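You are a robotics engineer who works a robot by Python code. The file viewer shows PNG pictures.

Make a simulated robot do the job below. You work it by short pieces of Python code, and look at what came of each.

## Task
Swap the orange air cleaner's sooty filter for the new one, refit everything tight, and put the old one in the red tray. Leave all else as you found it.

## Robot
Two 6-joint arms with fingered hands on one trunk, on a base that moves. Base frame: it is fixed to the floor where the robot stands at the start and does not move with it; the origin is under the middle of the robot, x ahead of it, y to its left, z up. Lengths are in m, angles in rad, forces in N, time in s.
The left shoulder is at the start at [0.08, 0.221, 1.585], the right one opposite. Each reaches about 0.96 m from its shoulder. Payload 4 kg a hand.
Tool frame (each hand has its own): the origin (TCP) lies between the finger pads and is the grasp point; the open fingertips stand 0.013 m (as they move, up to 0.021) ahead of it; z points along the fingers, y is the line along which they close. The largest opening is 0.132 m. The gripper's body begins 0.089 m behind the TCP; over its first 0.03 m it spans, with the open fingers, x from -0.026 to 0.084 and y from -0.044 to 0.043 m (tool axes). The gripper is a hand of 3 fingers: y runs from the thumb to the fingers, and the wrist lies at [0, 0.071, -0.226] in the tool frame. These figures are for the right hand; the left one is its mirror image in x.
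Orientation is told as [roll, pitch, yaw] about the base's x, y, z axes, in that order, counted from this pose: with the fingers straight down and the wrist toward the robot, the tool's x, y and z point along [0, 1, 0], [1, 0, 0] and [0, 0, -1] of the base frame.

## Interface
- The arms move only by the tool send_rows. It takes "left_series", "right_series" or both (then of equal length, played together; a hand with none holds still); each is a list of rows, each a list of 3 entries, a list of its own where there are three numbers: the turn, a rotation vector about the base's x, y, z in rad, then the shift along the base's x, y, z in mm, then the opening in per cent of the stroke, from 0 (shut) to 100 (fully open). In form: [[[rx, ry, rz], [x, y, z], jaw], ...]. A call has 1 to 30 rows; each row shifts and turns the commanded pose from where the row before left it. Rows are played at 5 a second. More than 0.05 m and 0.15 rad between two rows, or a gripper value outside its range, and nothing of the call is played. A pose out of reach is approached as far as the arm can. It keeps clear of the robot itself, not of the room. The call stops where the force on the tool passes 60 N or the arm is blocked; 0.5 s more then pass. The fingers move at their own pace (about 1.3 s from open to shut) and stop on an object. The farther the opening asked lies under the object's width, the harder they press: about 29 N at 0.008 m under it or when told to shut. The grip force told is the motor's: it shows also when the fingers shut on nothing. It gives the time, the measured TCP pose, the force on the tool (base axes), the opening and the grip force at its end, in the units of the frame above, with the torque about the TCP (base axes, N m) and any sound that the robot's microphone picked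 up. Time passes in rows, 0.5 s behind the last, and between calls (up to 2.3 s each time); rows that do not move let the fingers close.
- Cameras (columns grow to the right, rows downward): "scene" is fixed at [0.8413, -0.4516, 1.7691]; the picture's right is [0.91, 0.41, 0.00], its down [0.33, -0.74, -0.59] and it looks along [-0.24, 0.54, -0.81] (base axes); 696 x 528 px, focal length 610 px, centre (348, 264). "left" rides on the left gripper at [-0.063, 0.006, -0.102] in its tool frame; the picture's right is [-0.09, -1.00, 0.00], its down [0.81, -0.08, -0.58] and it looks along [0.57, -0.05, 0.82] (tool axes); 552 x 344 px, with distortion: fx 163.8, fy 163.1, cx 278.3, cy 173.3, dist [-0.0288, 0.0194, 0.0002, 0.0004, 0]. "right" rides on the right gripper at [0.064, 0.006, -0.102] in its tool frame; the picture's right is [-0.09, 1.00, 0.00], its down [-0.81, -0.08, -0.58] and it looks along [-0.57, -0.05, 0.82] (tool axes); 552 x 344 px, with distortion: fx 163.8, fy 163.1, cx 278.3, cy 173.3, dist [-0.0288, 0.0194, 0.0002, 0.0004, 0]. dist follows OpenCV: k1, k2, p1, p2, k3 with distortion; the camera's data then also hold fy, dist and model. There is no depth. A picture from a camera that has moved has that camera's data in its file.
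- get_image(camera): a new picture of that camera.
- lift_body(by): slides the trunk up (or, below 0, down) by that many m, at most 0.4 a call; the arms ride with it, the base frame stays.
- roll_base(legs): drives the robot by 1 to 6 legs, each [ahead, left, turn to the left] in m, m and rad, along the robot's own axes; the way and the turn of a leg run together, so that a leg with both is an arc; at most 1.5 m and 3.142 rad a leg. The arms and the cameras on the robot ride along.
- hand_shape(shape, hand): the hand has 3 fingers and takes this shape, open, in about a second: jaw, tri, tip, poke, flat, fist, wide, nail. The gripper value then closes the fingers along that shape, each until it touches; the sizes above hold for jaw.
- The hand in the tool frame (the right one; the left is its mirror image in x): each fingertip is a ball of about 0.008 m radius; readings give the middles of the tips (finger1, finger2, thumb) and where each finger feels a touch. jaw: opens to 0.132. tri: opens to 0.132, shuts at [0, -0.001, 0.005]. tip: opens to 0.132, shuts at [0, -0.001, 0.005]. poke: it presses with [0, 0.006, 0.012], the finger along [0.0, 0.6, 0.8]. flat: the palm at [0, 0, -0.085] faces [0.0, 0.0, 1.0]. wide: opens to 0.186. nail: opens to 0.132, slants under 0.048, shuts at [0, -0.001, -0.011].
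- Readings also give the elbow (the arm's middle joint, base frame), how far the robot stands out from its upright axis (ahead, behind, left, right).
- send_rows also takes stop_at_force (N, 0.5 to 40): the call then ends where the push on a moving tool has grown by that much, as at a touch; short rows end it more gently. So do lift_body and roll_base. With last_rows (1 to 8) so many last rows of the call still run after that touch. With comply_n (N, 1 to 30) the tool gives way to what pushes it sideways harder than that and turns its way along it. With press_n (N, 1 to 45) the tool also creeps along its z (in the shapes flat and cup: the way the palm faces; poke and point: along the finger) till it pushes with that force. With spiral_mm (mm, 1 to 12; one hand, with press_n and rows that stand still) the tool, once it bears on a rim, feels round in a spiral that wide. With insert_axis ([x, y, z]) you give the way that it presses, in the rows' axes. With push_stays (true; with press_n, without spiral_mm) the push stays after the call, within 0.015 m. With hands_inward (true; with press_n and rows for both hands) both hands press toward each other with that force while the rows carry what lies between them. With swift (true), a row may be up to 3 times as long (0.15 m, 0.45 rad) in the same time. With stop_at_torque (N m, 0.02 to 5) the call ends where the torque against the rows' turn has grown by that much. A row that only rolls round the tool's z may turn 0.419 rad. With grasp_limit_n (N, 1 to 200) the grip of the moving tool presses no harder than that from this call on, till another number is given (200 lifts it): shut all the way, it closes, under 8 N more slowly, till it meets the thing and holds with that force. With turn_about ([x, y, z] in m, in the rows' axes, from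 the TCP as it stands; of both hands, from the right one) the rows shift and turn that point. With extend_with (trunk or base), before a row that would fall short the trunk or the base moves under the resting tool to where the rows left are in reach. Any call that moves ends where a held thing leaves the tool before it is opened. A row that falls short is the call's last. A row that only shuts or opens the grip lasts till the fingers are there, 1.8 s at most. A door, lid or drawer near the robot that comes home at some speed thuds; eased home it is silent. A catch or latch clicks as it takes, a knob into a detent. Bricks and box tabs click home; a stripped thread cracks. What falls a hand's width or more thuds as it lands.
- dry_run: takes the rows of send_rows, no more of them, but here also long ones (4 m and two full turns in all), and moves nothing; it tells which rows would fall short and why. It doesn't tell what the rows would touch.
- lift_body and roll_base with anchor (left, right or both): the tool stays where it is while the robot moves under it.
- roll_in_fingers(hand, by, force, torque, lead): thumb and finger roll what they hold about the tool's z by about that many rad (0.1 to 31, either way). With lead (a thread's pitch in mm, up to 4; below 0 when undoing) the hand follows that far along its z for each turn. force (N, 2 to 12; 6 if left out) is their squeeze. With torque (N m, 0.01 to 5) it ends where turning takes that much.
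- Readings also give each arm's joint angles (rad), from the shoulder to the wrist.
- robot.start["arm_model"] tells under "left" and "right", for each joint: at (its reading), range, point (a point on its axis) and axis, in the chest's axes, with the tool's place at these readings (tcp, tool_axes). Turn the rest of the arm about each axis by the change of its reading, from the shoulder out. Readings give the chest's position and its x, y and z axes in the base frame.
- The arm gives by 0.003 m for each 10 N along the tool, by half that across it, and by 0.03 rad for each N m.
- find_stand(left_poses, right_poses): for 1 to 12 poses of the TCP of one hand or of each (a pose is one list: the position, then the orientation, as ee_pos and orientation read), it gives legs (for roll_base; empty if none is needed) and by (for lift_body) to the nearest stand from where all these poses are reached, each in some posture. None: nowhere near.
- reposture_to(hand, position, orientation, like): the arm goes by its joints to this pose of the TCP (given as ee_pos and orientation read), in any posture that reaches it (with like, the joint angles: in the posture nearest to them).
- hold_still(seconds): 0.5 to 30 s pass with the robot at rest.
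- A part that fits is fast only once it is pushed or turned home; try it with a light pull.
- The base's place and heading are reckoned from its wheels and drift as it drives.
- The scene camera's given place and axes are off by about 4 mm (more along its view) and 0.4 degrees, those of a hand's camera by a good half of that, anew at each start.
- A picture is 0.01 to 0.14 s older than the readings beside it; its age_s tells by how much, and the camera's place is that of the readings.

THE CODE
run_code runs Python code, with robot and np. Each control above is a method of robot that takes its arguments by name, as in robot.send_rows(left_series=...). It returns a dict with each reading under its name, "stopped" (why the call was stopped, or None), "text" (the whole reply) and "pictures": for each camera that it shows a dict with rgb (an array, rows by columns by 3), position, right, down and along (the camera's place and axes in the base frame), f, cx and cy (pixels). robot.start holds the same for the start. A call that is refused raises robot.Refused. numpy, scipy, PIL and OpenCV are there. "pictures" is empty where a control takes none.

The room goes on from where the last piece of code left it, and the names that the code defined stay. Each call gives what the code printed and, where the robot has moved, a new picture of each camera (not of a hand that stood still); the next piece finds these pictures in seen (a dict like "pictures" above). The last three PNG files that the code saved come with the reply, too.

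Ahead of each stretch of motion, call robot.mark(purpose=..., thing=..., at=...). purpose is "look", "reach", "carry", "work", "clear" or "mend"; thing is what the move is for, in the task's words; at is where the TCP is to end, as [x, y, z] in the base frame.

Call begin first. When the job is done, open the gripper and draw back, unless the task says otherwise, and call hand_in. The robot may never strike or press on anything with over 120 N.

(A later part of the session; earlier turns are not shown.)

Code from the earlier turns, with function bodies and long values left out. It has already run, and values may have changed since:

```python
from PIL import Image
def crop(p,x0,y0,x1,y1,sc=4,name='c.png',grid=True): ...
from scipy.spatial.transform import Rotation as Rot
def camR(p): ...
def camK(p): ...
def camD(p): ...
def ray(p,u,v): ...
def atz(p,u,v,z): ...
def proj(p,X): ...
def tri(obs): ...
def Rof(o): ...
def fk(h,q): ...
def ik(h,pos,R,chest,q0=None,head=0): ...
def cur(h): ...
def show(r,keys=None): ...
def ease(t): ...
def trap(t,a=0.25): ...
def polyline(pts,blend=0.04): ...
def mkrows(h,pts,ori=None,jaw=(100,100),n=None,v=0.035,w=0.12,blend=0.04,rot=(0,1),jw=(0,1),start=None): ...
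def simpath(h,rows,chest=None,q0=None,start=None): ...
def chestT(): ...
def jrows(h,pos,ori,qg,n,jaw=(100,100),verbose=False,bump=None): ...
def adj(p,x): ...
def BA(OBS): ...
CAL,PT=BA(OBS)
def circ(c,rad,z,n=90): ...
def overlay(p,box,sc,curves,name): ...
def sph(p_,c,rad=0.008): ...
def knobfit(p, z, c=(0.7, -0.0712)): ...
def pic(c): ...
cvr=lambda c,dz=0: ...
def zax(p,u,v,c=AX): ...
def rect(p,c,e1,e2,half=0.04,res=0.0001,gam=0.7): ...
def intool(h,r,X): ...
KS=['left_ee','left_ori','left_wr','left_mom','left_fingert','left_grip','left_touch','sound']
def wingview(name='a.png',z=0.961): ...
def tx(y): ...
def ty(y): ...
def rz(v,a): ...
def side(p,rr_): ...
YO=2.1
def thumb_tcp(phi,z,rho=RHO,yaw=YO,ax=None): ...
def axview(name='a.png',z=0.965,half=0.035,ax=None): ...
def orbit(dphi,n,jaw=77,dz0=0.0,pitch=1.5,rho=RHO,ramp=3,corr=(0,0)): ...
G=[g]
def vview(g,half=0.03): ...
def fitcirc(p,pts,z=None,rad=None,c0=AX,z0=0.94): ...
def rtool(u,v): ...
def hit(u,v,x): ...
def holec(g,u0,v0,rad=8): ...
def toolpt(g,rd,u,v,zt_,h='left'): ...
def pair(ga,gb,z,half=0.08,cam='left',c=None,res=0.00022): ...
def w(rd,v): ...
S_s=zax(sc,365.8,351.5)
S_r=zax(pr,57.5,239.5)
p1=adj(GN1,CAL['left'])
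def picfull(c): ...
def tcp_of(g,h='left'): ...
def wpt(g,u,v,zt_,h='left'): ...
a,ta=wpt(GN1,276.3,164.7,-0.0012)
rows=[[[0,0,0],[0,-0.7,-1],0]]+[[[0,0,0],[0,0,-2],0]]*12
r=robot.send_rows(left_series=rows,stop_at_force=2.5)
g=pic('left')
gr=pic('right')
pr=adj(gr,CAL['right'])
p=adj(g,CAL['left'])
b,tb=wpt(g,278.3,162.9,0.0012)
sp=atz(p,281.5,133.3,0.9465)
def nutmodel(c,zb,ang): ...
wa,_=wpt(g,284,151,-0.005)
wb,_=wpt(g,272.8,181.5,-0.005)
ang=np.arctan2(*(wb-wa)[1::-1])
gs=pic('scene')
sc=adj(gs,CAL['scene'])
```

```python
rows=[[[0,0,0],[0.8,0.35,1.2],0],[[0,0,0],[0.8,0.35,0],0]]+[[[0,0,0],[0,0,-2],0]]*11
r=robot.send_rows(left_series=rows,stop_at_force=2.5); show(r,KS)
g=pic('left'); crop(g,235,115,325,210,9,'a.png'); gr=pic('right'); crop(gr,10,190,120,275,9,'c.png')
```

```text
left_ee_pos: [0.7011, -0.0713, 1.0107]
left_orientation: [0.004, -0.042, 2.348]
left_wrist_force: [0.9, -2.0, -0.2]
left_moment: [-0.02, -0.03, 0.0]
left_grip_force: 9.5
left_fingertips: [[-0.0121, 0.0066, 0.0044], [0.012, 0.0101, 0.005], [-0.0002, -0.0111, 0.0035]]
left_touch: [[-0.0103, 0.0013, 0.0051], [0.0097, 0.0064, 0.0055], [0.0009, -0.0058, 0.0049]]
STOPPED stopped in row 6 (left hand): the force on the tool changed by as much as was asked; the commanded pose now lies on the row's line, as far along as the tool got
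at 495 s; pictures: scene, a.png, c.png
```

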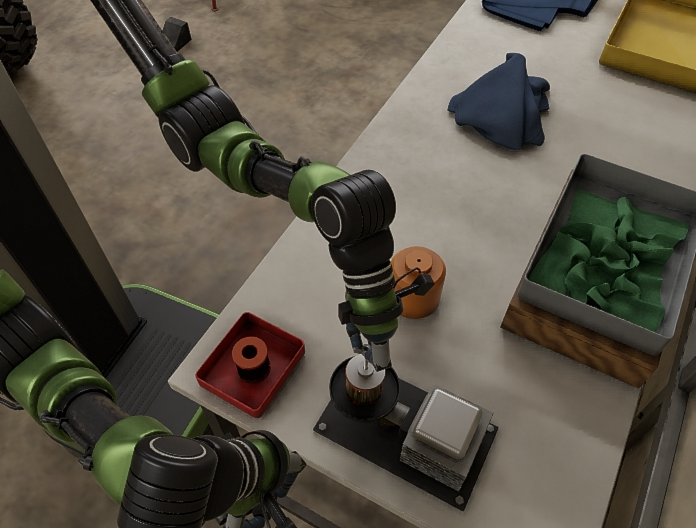

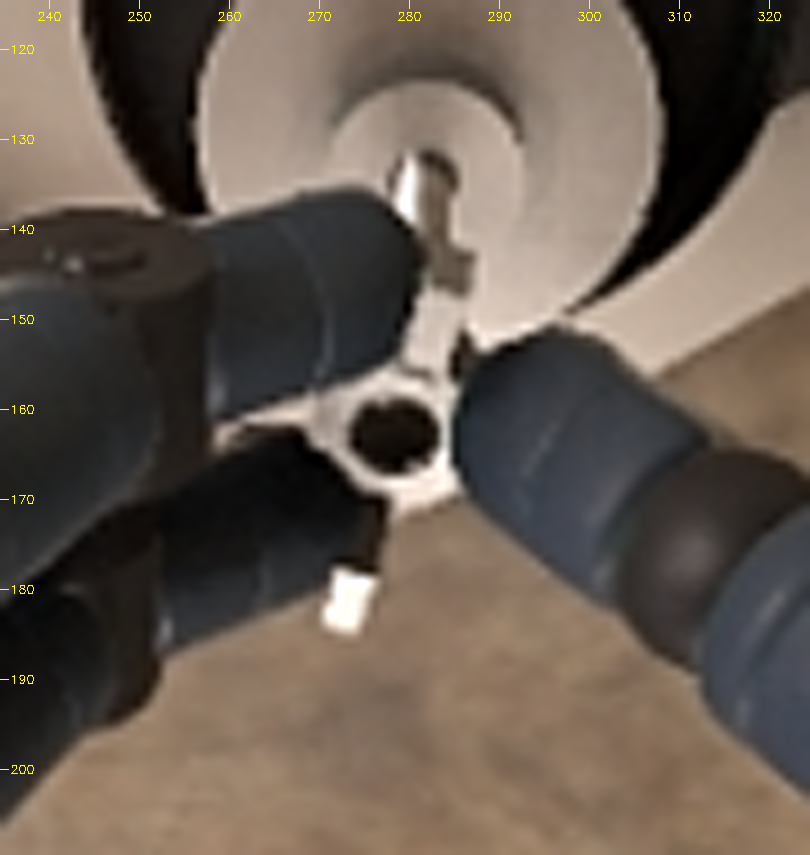

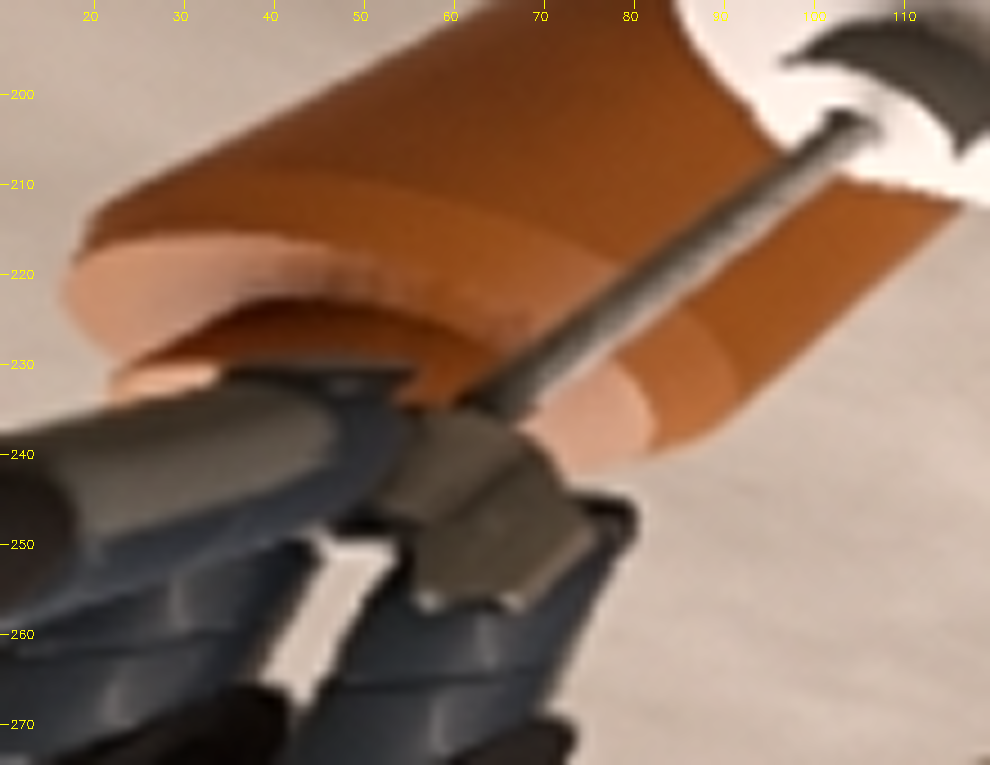

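```python
rows=[[[0,0,0],[0.4,-1.1,0],0]]+[[[0,0,0],[0,0,-2],0]]*10
r=robot.send_rows(left_series=rows,stop_at_force=4); show(r,KS)
g=pic('left'); crop(g,235,115,325,210,9,'a.png'); gr=pic('right'); crop(gr,10,190,120,275,9,'c.png')
```

```text
left_ee_pos: [0.7004, -0.0722, 0.9916]
left_orientation: [0.004, -0.042, 2.348]
left_wrist_force: [1.0, -0.7, 0.4]
left_moment: [0.0, -0.04, 0.01]
left_grip_force: 9.0
left_fingertips: [[-0.0121, 0.0066, 0.0044], [0.012, 0.0101, 0.005], [-0.0002, -0.0111, 0.0035]]
left_touch: [[-0.0102, 0.0015, 0.0047], [0.0094, 0.0057, 0.0039], [0.0007, -0.0062, 0.0043]]
at 497 s; pictures: scene, left, a.png, c.png
```

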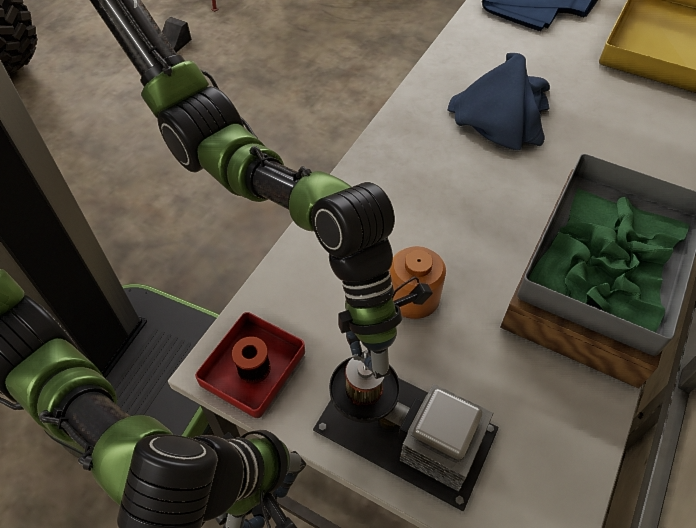

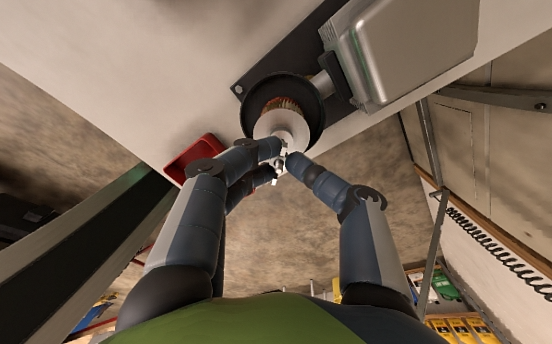

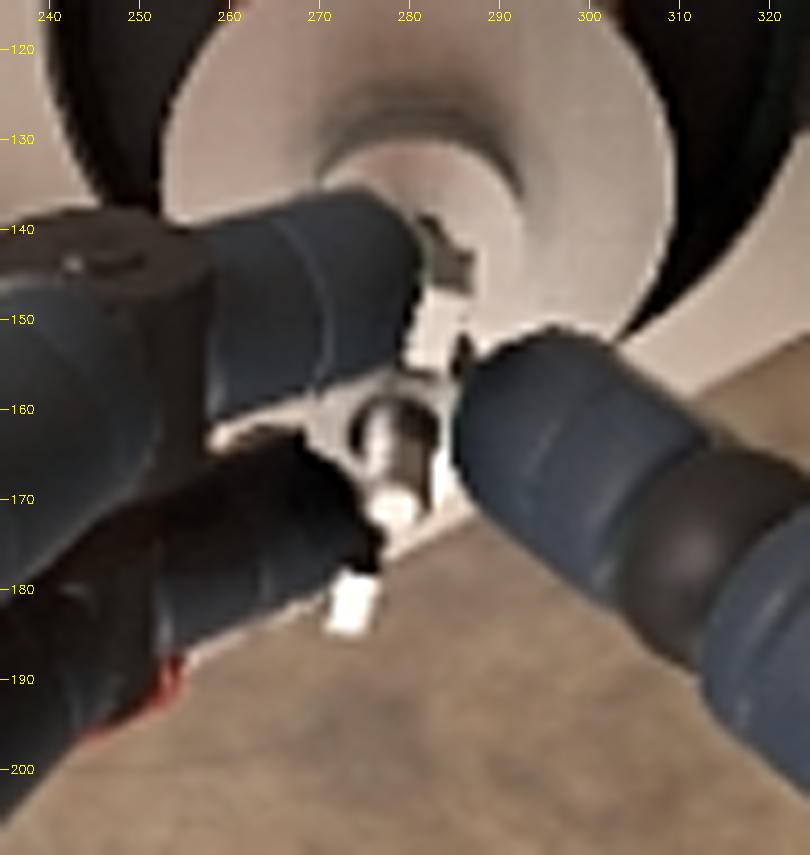

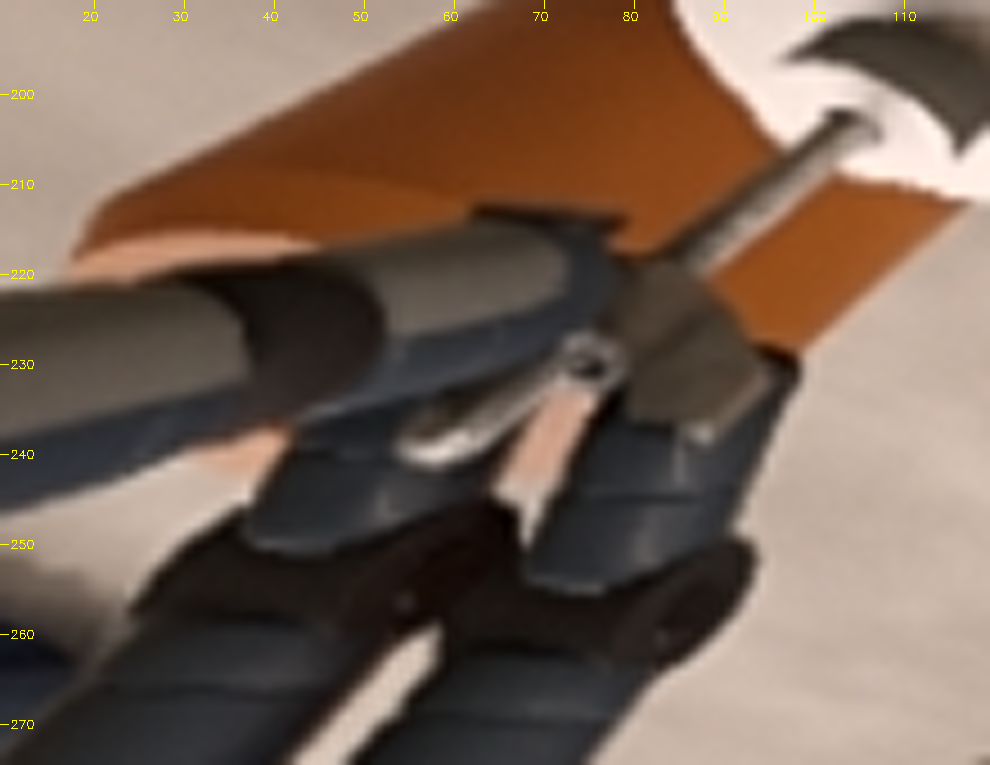

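```python
rows=[[[0,0,0],[0.4,-0.2,-3],0]]+[[[0,0,0],[0,0,-5],0]]*3+[[[0,0,0],[0,0,-2.5],0]]*8
r=robot.send_rows(left_series=rows,stop_at_force=3.5); show(r,KS)
g=pic('left'); crop(g,235,115,325,215,9,'a.png'); gr=pic('right'); crop(gr,60,170,150,250,11,'c.png')
rows=[[[0,0,-a],[0,0,0],0] for a in (0.04,0.1,0.13,0.13,0.13,0.13,0.13,0.13,0.1,0.05)]
print(robot.dry_run(left_series=rows)['text'].split('\n')[0])
```

```text
left_ee_pos: [0.7011, -0.0713, 0.967]
left_orientation: [0.003, -0.043, 2.347]
left_wrist_force: [-0.1, 1.1, 2.1]
left_moment: [0.02, 0.0, -0.01]
left_grip_force: 9.1
left_fingertips: [[-0.0121, 0.0066, 0.0044], [0.012, 0.01, 0.0037], [-0.0002, -0.0111, 0.0035]]
left_touch: [[-0.0107, 0.0016, 0.0043], [0.0097, 0.0049, 0.0036], [0.0017, -0.0058, 0.0042]]
STOPPED stopped in row 10 (left hand): the force on the tool changed by as much as was asked; the commanded pose now lies on the row's line, as far along as the tool got
every row is in reach
at 500 s; pictures: scene, left, a.png, c.png
```

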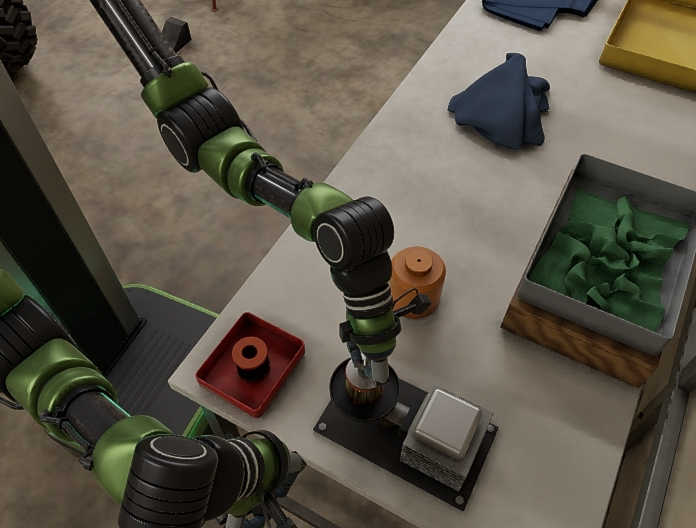

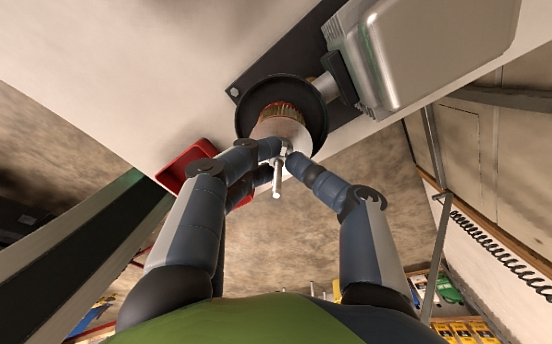

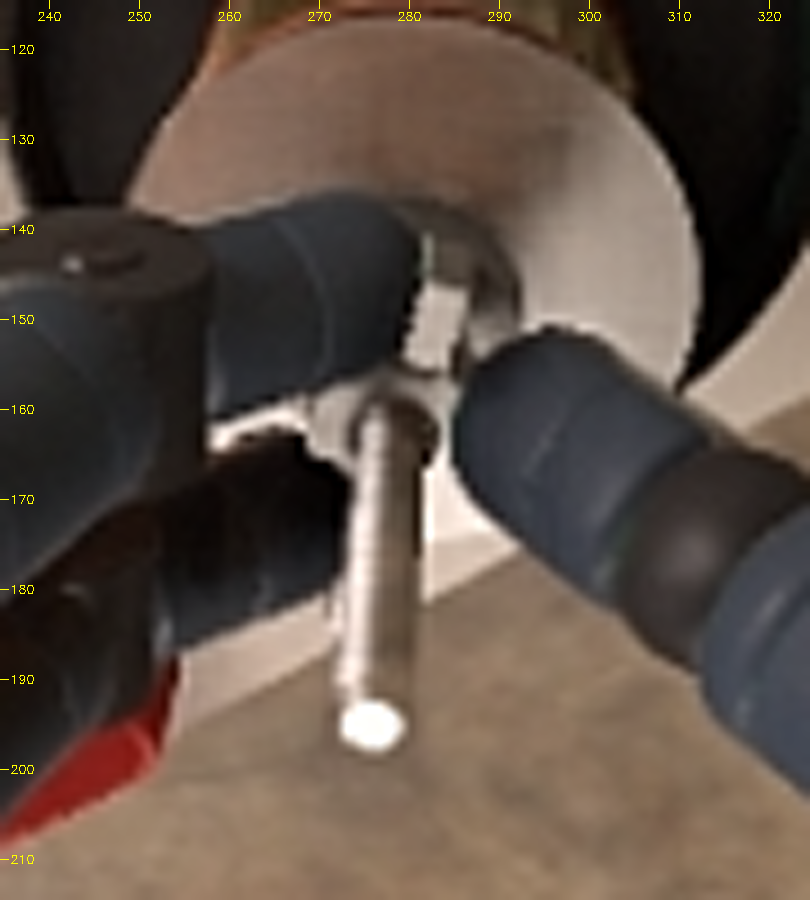

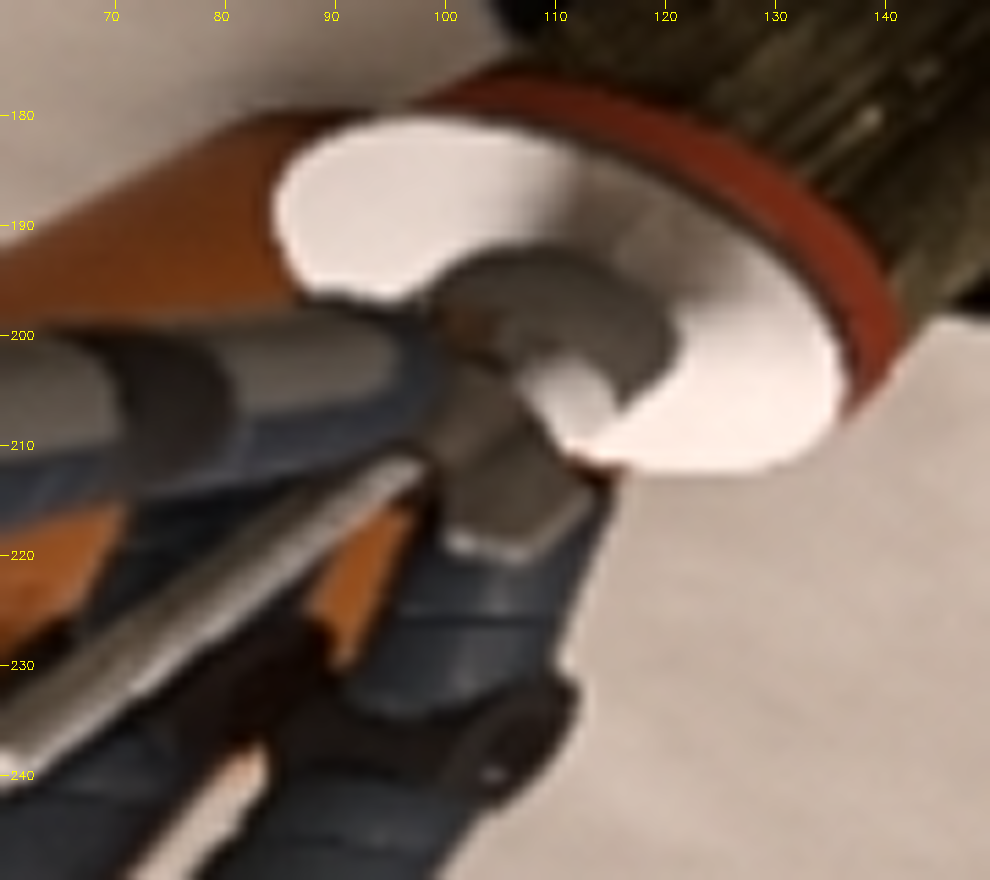

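```python
robot.mark(purpose='work',thing="filter's wing nut",at=[0.70,-0.072,0.962])
r=robot.send_rows(left_series=rows,press_n=3,insert_axis=[0,0,-1]); show(r,KS+['left_mean'])
g=pic('left'); crop(g,235,115,325,215,9,'a.png')
r=robot.send_rows(left_series=[[[0,0,0],[0,0,1],0]]*4,stop_at_force=3.5); show(r,KS+['left_mean'])
gr=pic('right'); crop(gr,60,170,150,250,11,'c.png')
```

```text
left_ee_pos: [0.7009, -0.0739, 0.9659]
left_orientation: [0.001, -0.036, 1.277]
left_wrist_force: [-1.3, -3.1, 3.1]
left_moment: [-0.02, 0.03, -0.01]
left_grip_force: 9.3
left_fingertips: [[-0.0121, 0.0066, 0.0044], [0.0125, 0.0084, 0.0038], [0.0, -0.0127, 0.0029]]
left_touch: [[-0.0115, 0.0014, 0.0048], [0.0084, 0.0053, 0.0036], [0.0015, -0.0071, 0.0028]]
left_ee_pos: [0.7011, -0.0735, 0.9665]
left_orientation: [0.002, -0.038, 1.277]
left_wrist_force: [-0.9, -1.5, 0.2]
left_moment: [0.01, 0.02, 0.02]
left_grip_force: 8.8
left_fingertips: [[-0.0121, 0.0066, 0.0044], [0.0125, 0.0084, 0.0038], [0.0, -0.0127, 0.0029]]
left_touch: [[-0.0109, 0.0005, 0.005], [0.0088, 0.0042, 0.004], [0.0017, -0.0073, 0.0038]]
STOPPED stopped in row 4 (left hand): the force on the tool changed by as much as was asked; the commanded pose now lies on the row's line, as far along as the tool got
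at 504 s; pictures: scene, left, a.png, c.png
```

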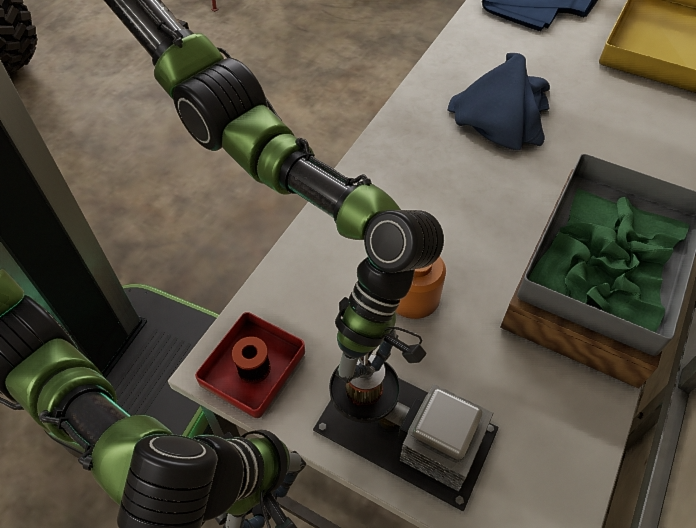

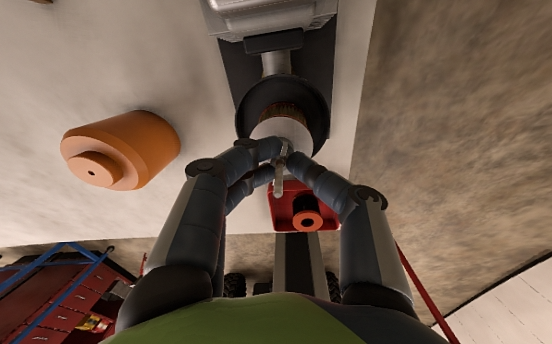

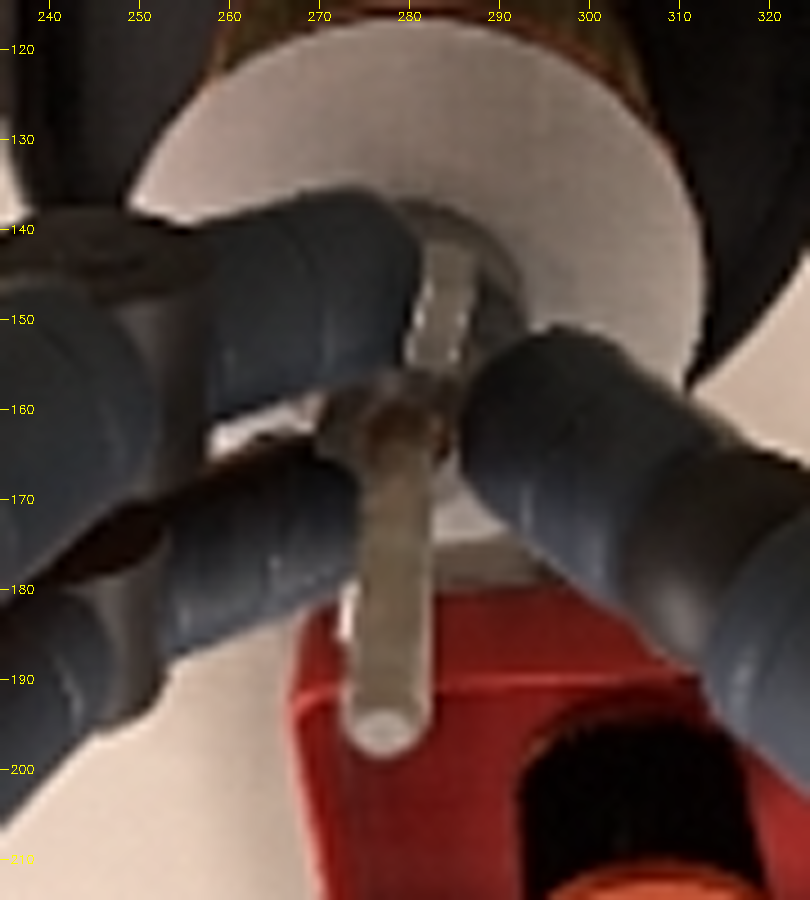

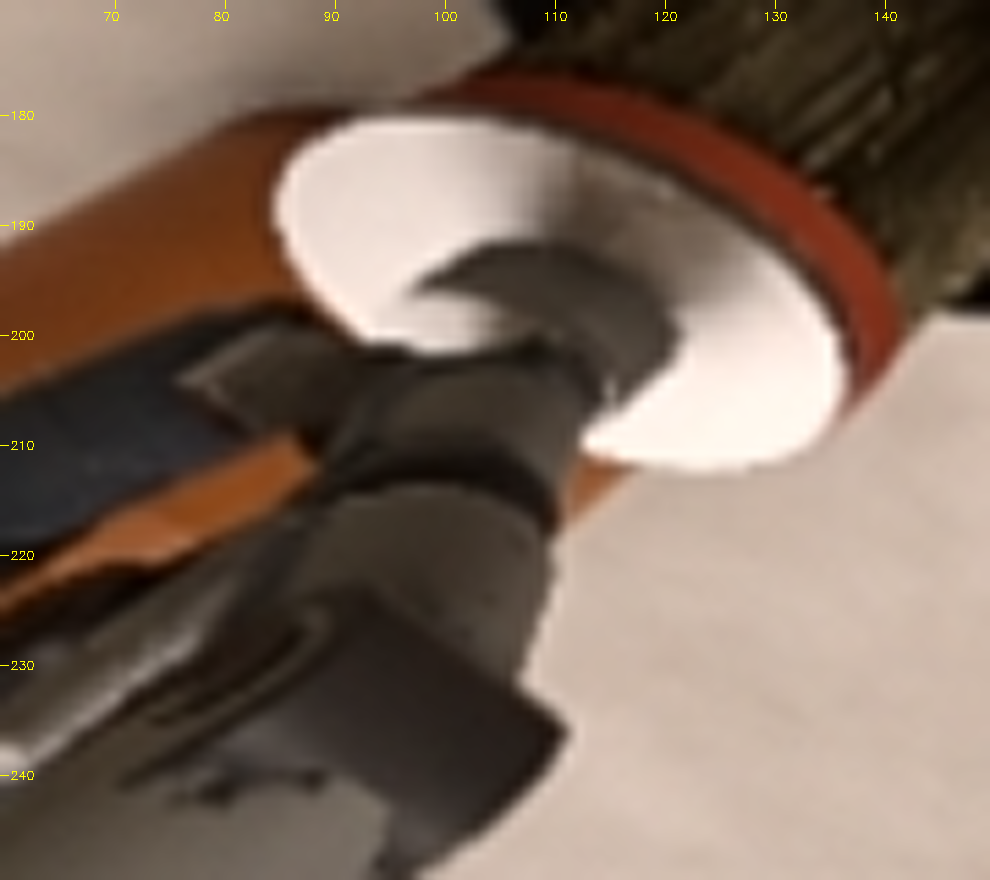

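```python
AL=np.array([0.6988,-0.0724]); TH=0.0594
p0,R0_=cur('left'); n=9; T=trap(np.linspace(0,1,n+1)); rows=[[[0,0,0],[0,0,0],77]]
rv=Rot.from_matrix(Rof([0,0,YO])@R0_.T).as_rotvec(); t0=p0+R0_@[0,-TH,0.004]; t1=np.r_[AL+0.0195*np.array([np.cos(-2.1),np.sin(-2.1)]),0.9595]
pp_=p0
for i in range(1,n+1):
    R_=Rot.from_rotvec(rv*T[i]).as_matrix()@R0_; P_=t0+(t1-t0)*T[i]-R_@[0,-TH,0.004]
    rows.append([(rv*(T[i]-T[i-1])).tolist(),((P_-pp_)*1000).tolist(),77]); pp_=P_
print(robot.dry_run(left_series=rows)['text'].split('\n')[0])
r=robot.send_rows(left_series=rows); show(r,KS)
g=axview(); H=[g]
Image.fromarray(np.hstack([vview(G[-1]),vview(g)])).save('b.png')
```

```text
every row is in reach
left_ee_pos: [0.6584, -0.0352, 0.9645]
left_orientation: [0.002, 0.001, 2.098]
left_wrist_force: [-0.7, 0.4, -0.1]
left_moment: [0.06, 0.01, -0.03]
left_grip_force: 0.1
left_fingertips: [[-0.0121, 0.0591, 0.0052], [0.012, 0.0589, 0.005], [-0.0006, -0.0599, 0.0046]]
thumb rel [-0.0098 -0.0143] 0.96
at 507 s; pictures: scene, left, a.png, b.png
```

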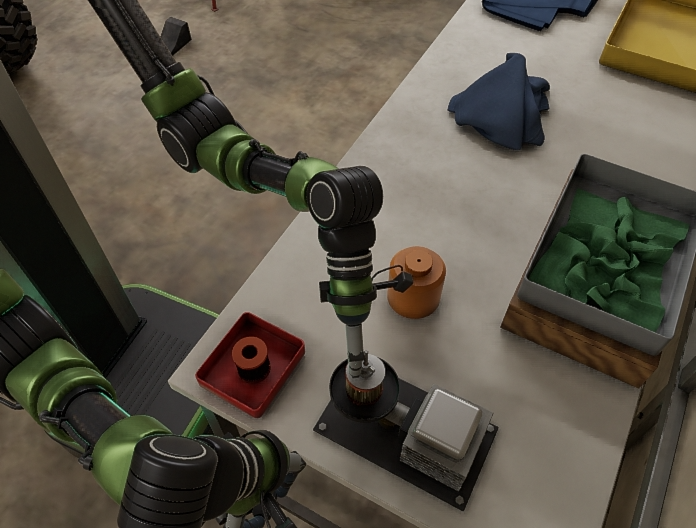

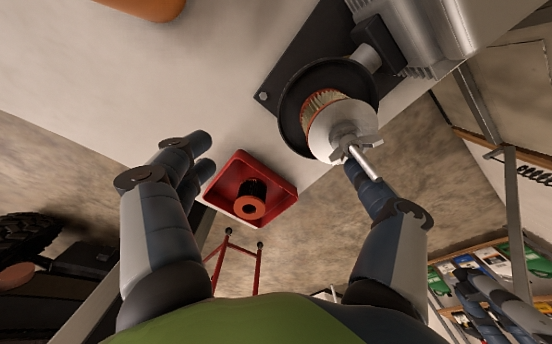

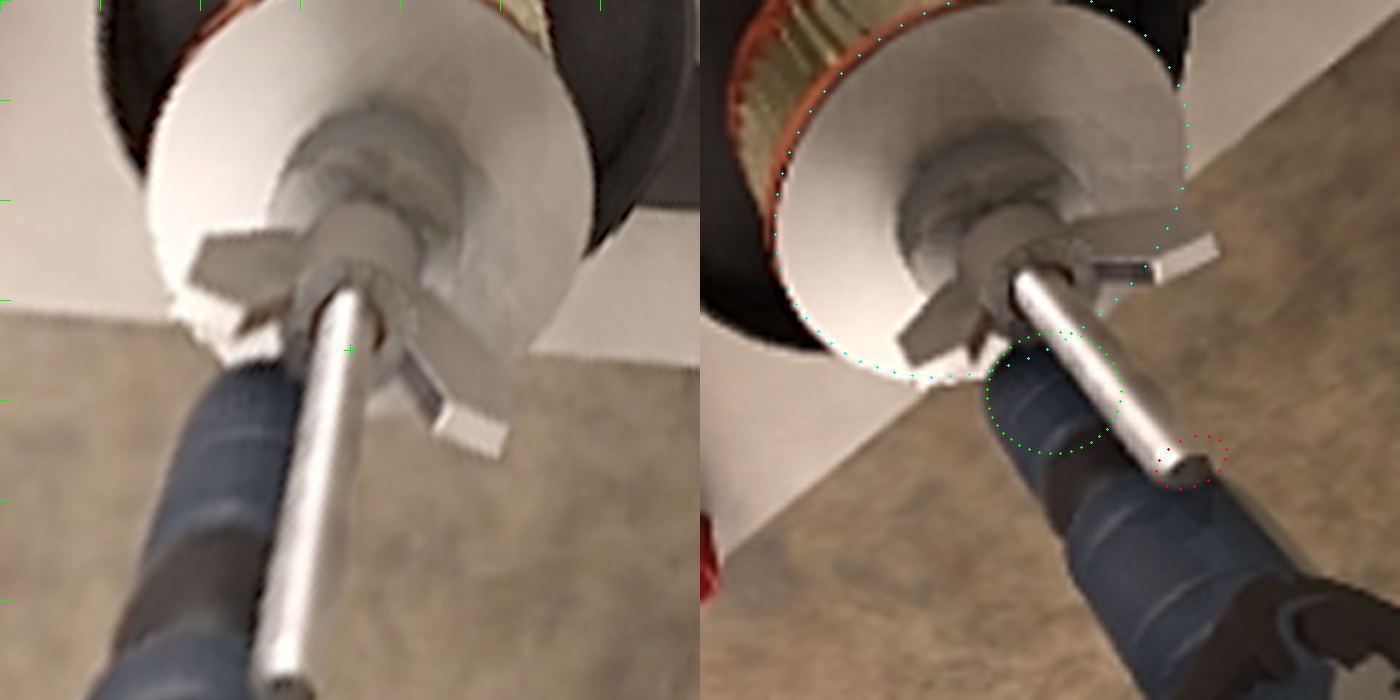

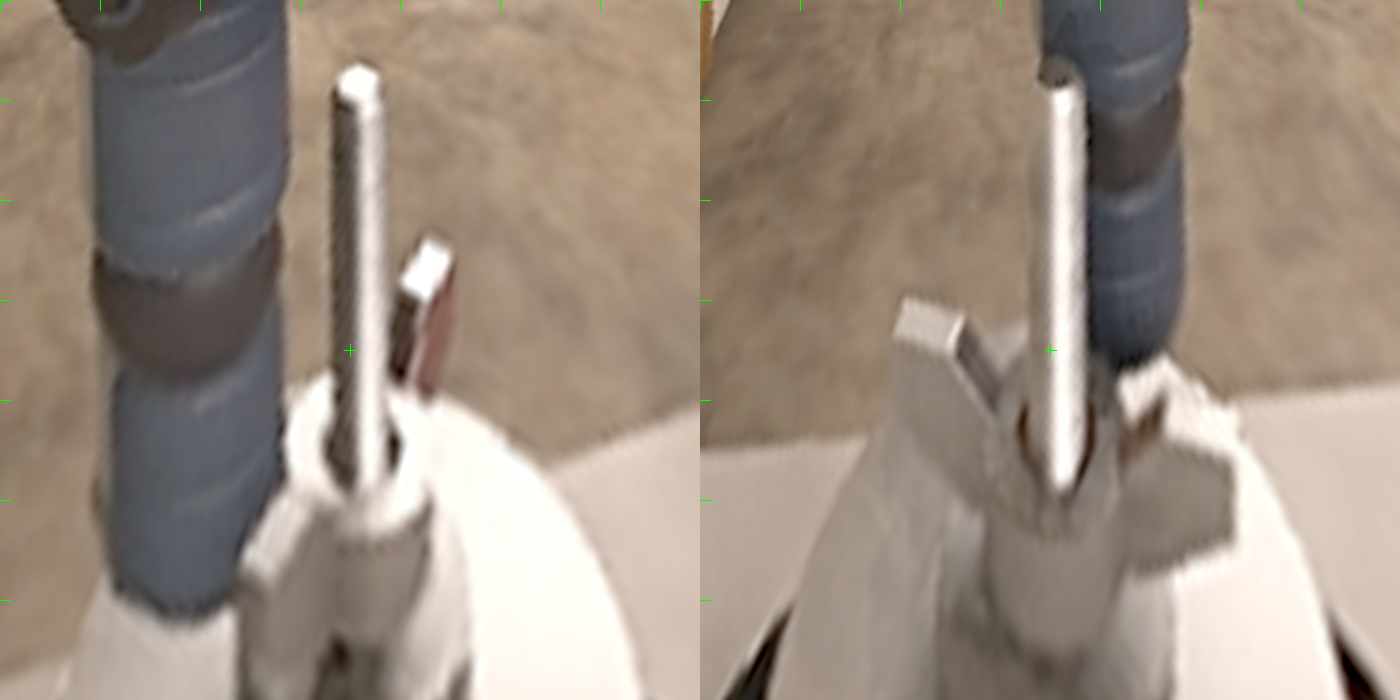

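```python
orb=dict(rel=np.array([-0.0092,-0.0150]),phi=-2.12,turns=0.0)
rows=orbit(-2*np.pi*2,30,pitch=1.0)
r=robot.send_rows(left_series=rows,stop_at_force=8); show(r,KS+['time'])
g=axview(); H.append(g)
Image.fromarray(np.hstack([vview(x) for x in H[-2:]])).save('b.png')
```

```text
time_s: 516.7
left_ee_pos: [0.6592, -0.037, 0.9625]
left_orientation: [0.003, -0.003, 2.105]
left_wrist_force: [1.1, -1.6, 0.4]
left_moment: [-0.02, 0.0, 0.07]
left_grip_force: 0.0
left_fingertips: [[-0.0121, 0.0591, 0.0052], [0.012, 0.0589, 0.005], [-0.0006, -0.0613, 0.0044]]
left_touch: [-, -, [-0.0002, -0.0526, 0.001]]
thumb rel [-0.0079 -0.017 ] 0.9579
at 517 s; pictures: scene, a.png, b.png
```

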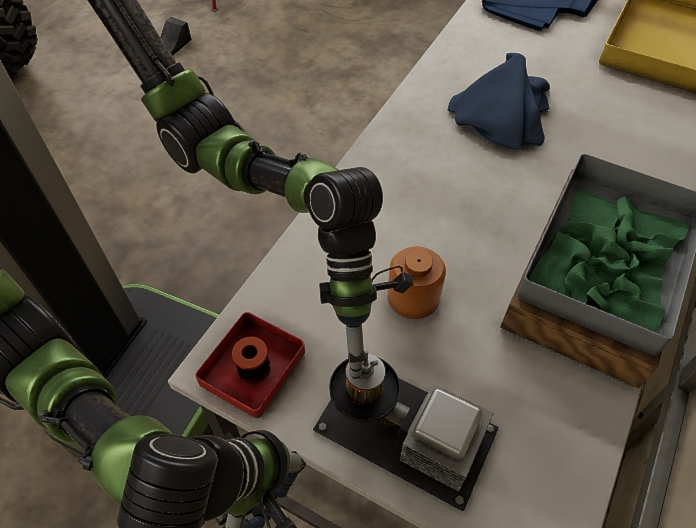

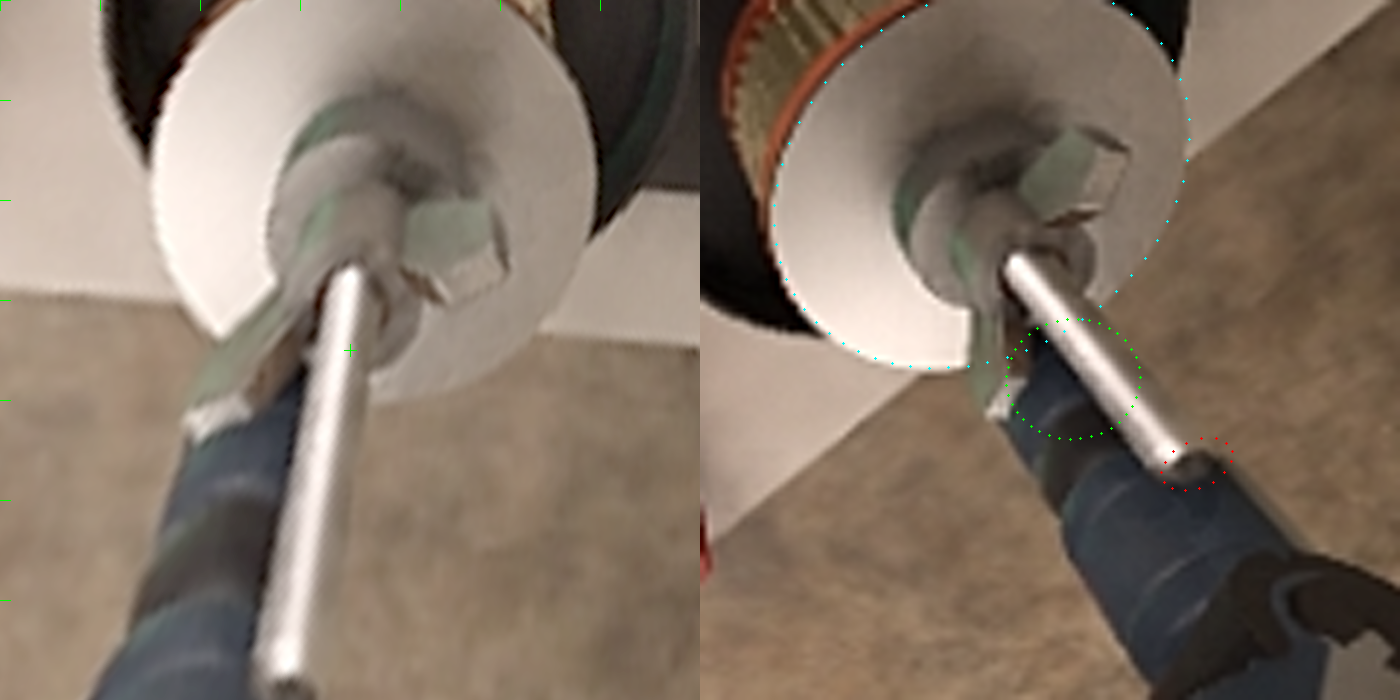

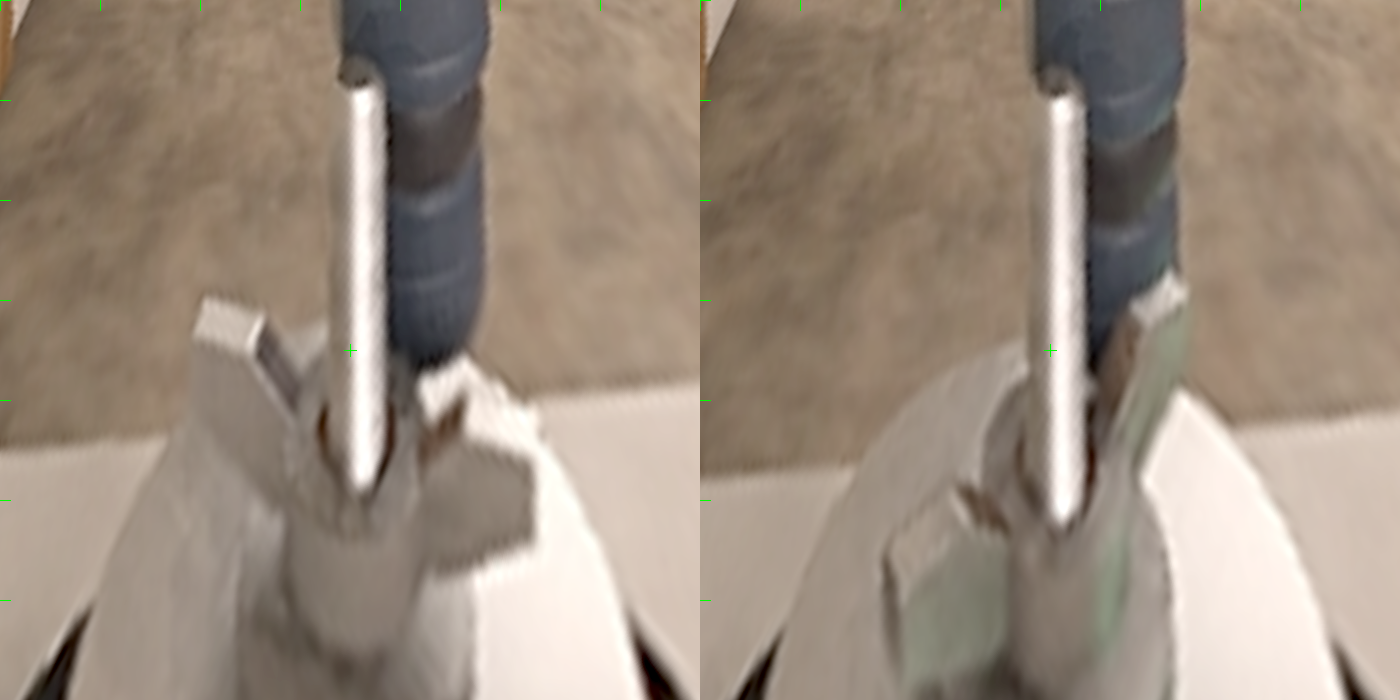

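```python
rows=orbit(-2*np.pi*2.15,30,pitch=1.0,dz0=0.0005)
r=robot.send_rows(left_series=rows,stop_at_force=8); show(r,KS+['time'])
g=axview(z=0.963); H.append(g)
Image.fromarray(np.hstack([vview(x) for x in H[-2:]])).save('b.png')
crop(pic('right'),60,170,150,250,11,'c.png')
```

```text
time_s: 527.4
left_ee_pos: [0.6524, -0.0265, 0.9601]
left_orientation: [0.001, -0.002, 2.099]
left_wrist_force: [3.5, -7.8, -1.2]
left_moment: [0.05, 0.02, -0.14]
left_grip_force: 0.0
left_fingertips: [[-0.0121, 0.0591, 0.0052], [0.012, 0.0589, 0.005], [-0.0006, -0.0613, 0.0044]]
left_touch: [-, -, [-0.0042, -0.0562, -0.0005]]
STOPPED stopped in row 30 (left hand): the force on the tool changed by as much as was asked; the commanded pose now lies on the row's line, as far along as the tool got
thumb rel [-0.015  -0.0067] 0.9556
at 527 s; pictures: scene, left, a.png, b.png, c.png
```

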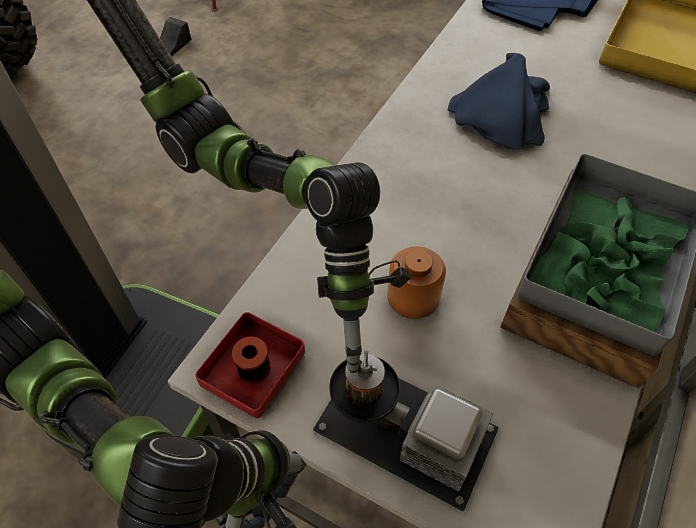

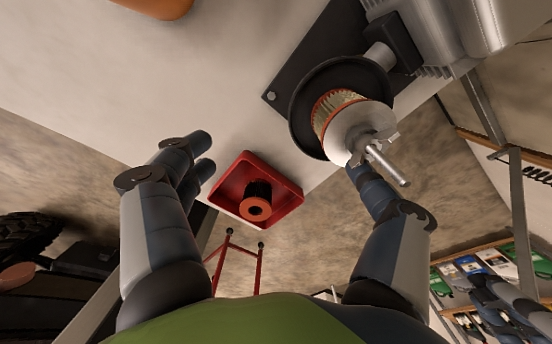

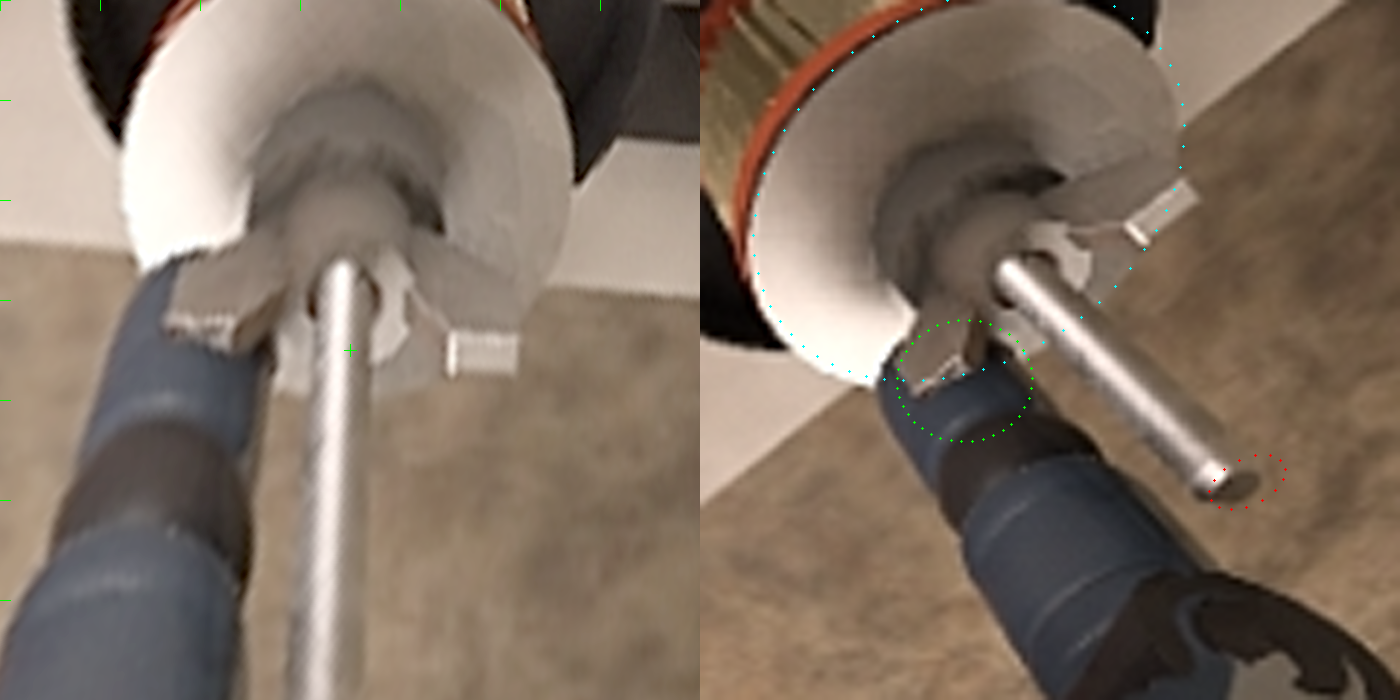

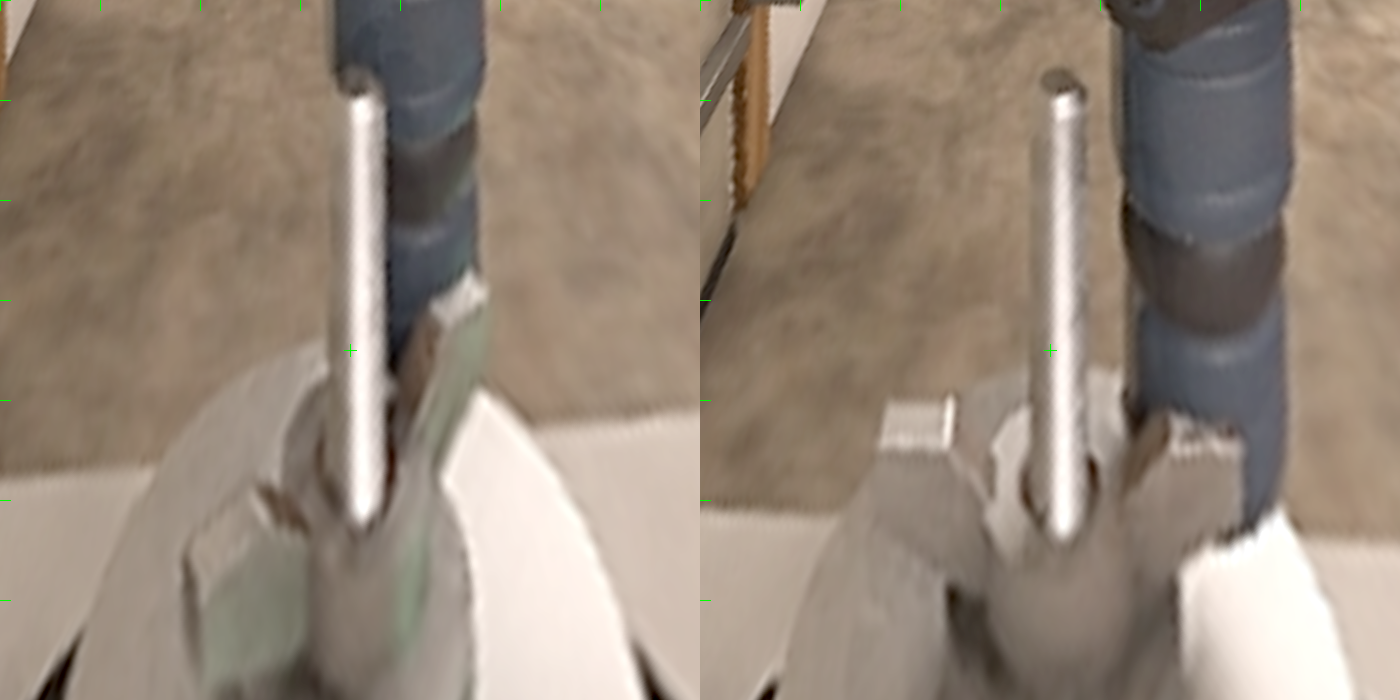

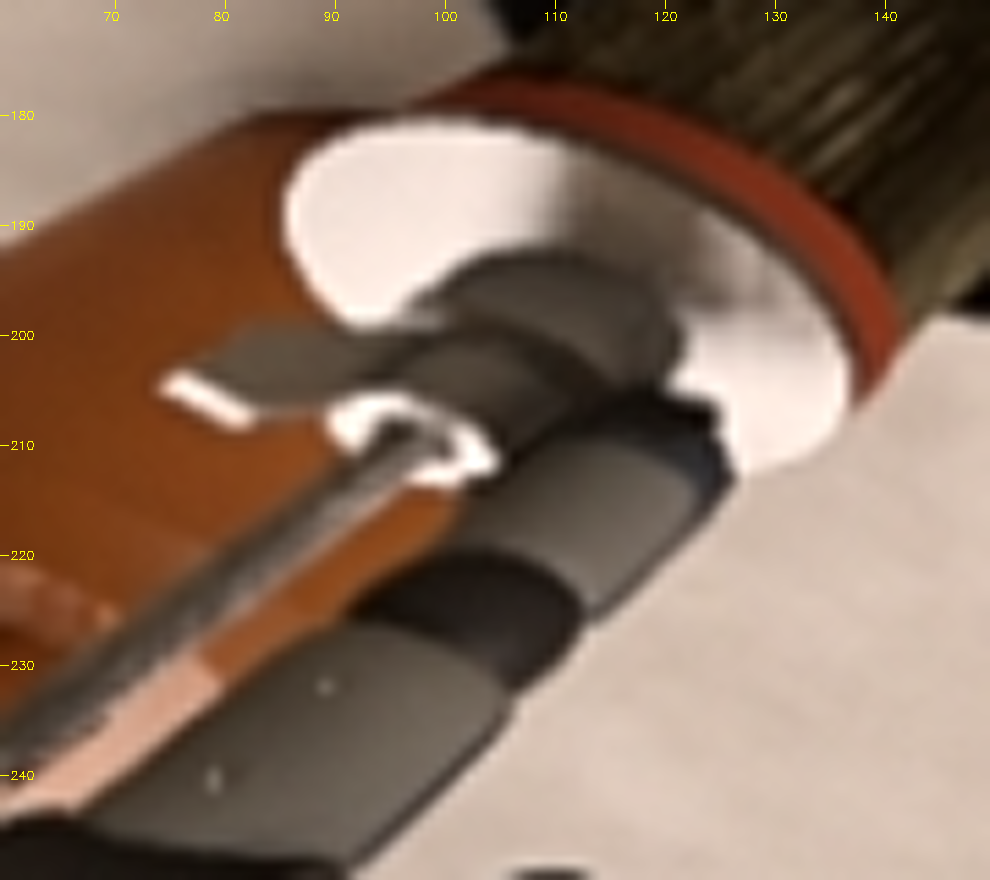

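```python
AS=np.array([0.698,-0.0724])
def tq(r):
    F=np.array(r.get('left_mean force',r['left_wrist_force'])); d=np.array(r['left_ee_pos'][:2])-AS
    t=w(r,np.array(r['left_touch'][2]))[:2]-AS if 'left_touch' in r and not isinstance(r['left_touch'][2],(str,type(None))) else np.array([np.nan]*2)
    print('tau',round(r['left_moment'][2]+d[0]*F[1]-d[1]*F[0],3),'by touch',round(t[0]*F[1]-t[1]*F[0],3),t.round(4))
rows=[[[0,0,0],[1.5*np.cos(a),1.5*np.sin(a),0],77] for a in np.radians([92,92,90,88,86])]+[[[0,0,0],[0,0,0],77]]*3
r=robot.send_rows(left_series=rows,stop_at_force=25); show(r,KS+['left_mean']); tq(r)
g=axview(z=0.963)
```

```text
left_ee_pos: [0.6474, -0.0199, 0.9595]
left_orientation: [0.004, -0.004, 2.095]
left_wrist_force: [-3.5, -4.0, -0.8]
left_mean force: [-3.19, -5.08, -0.26]
left_moment: [0.03, 0.04, -0.28]
left_grip_force: 0.0
left_fingertips: [[-0.0121, 0.0591, 0.0052], [0.012, 0.0589, 0.005], [-0.0005, -0.0597, 0.0052]]
left_touch: [-, -, [-0.007, -0.0569, -0.0004]]
tau 0.145 by touch 0.103 [-0.0161  0.0067]
thumb rel [-0.0211  0.0011] 0.9541
at 529 s; pictures: scene, left, a.png
```

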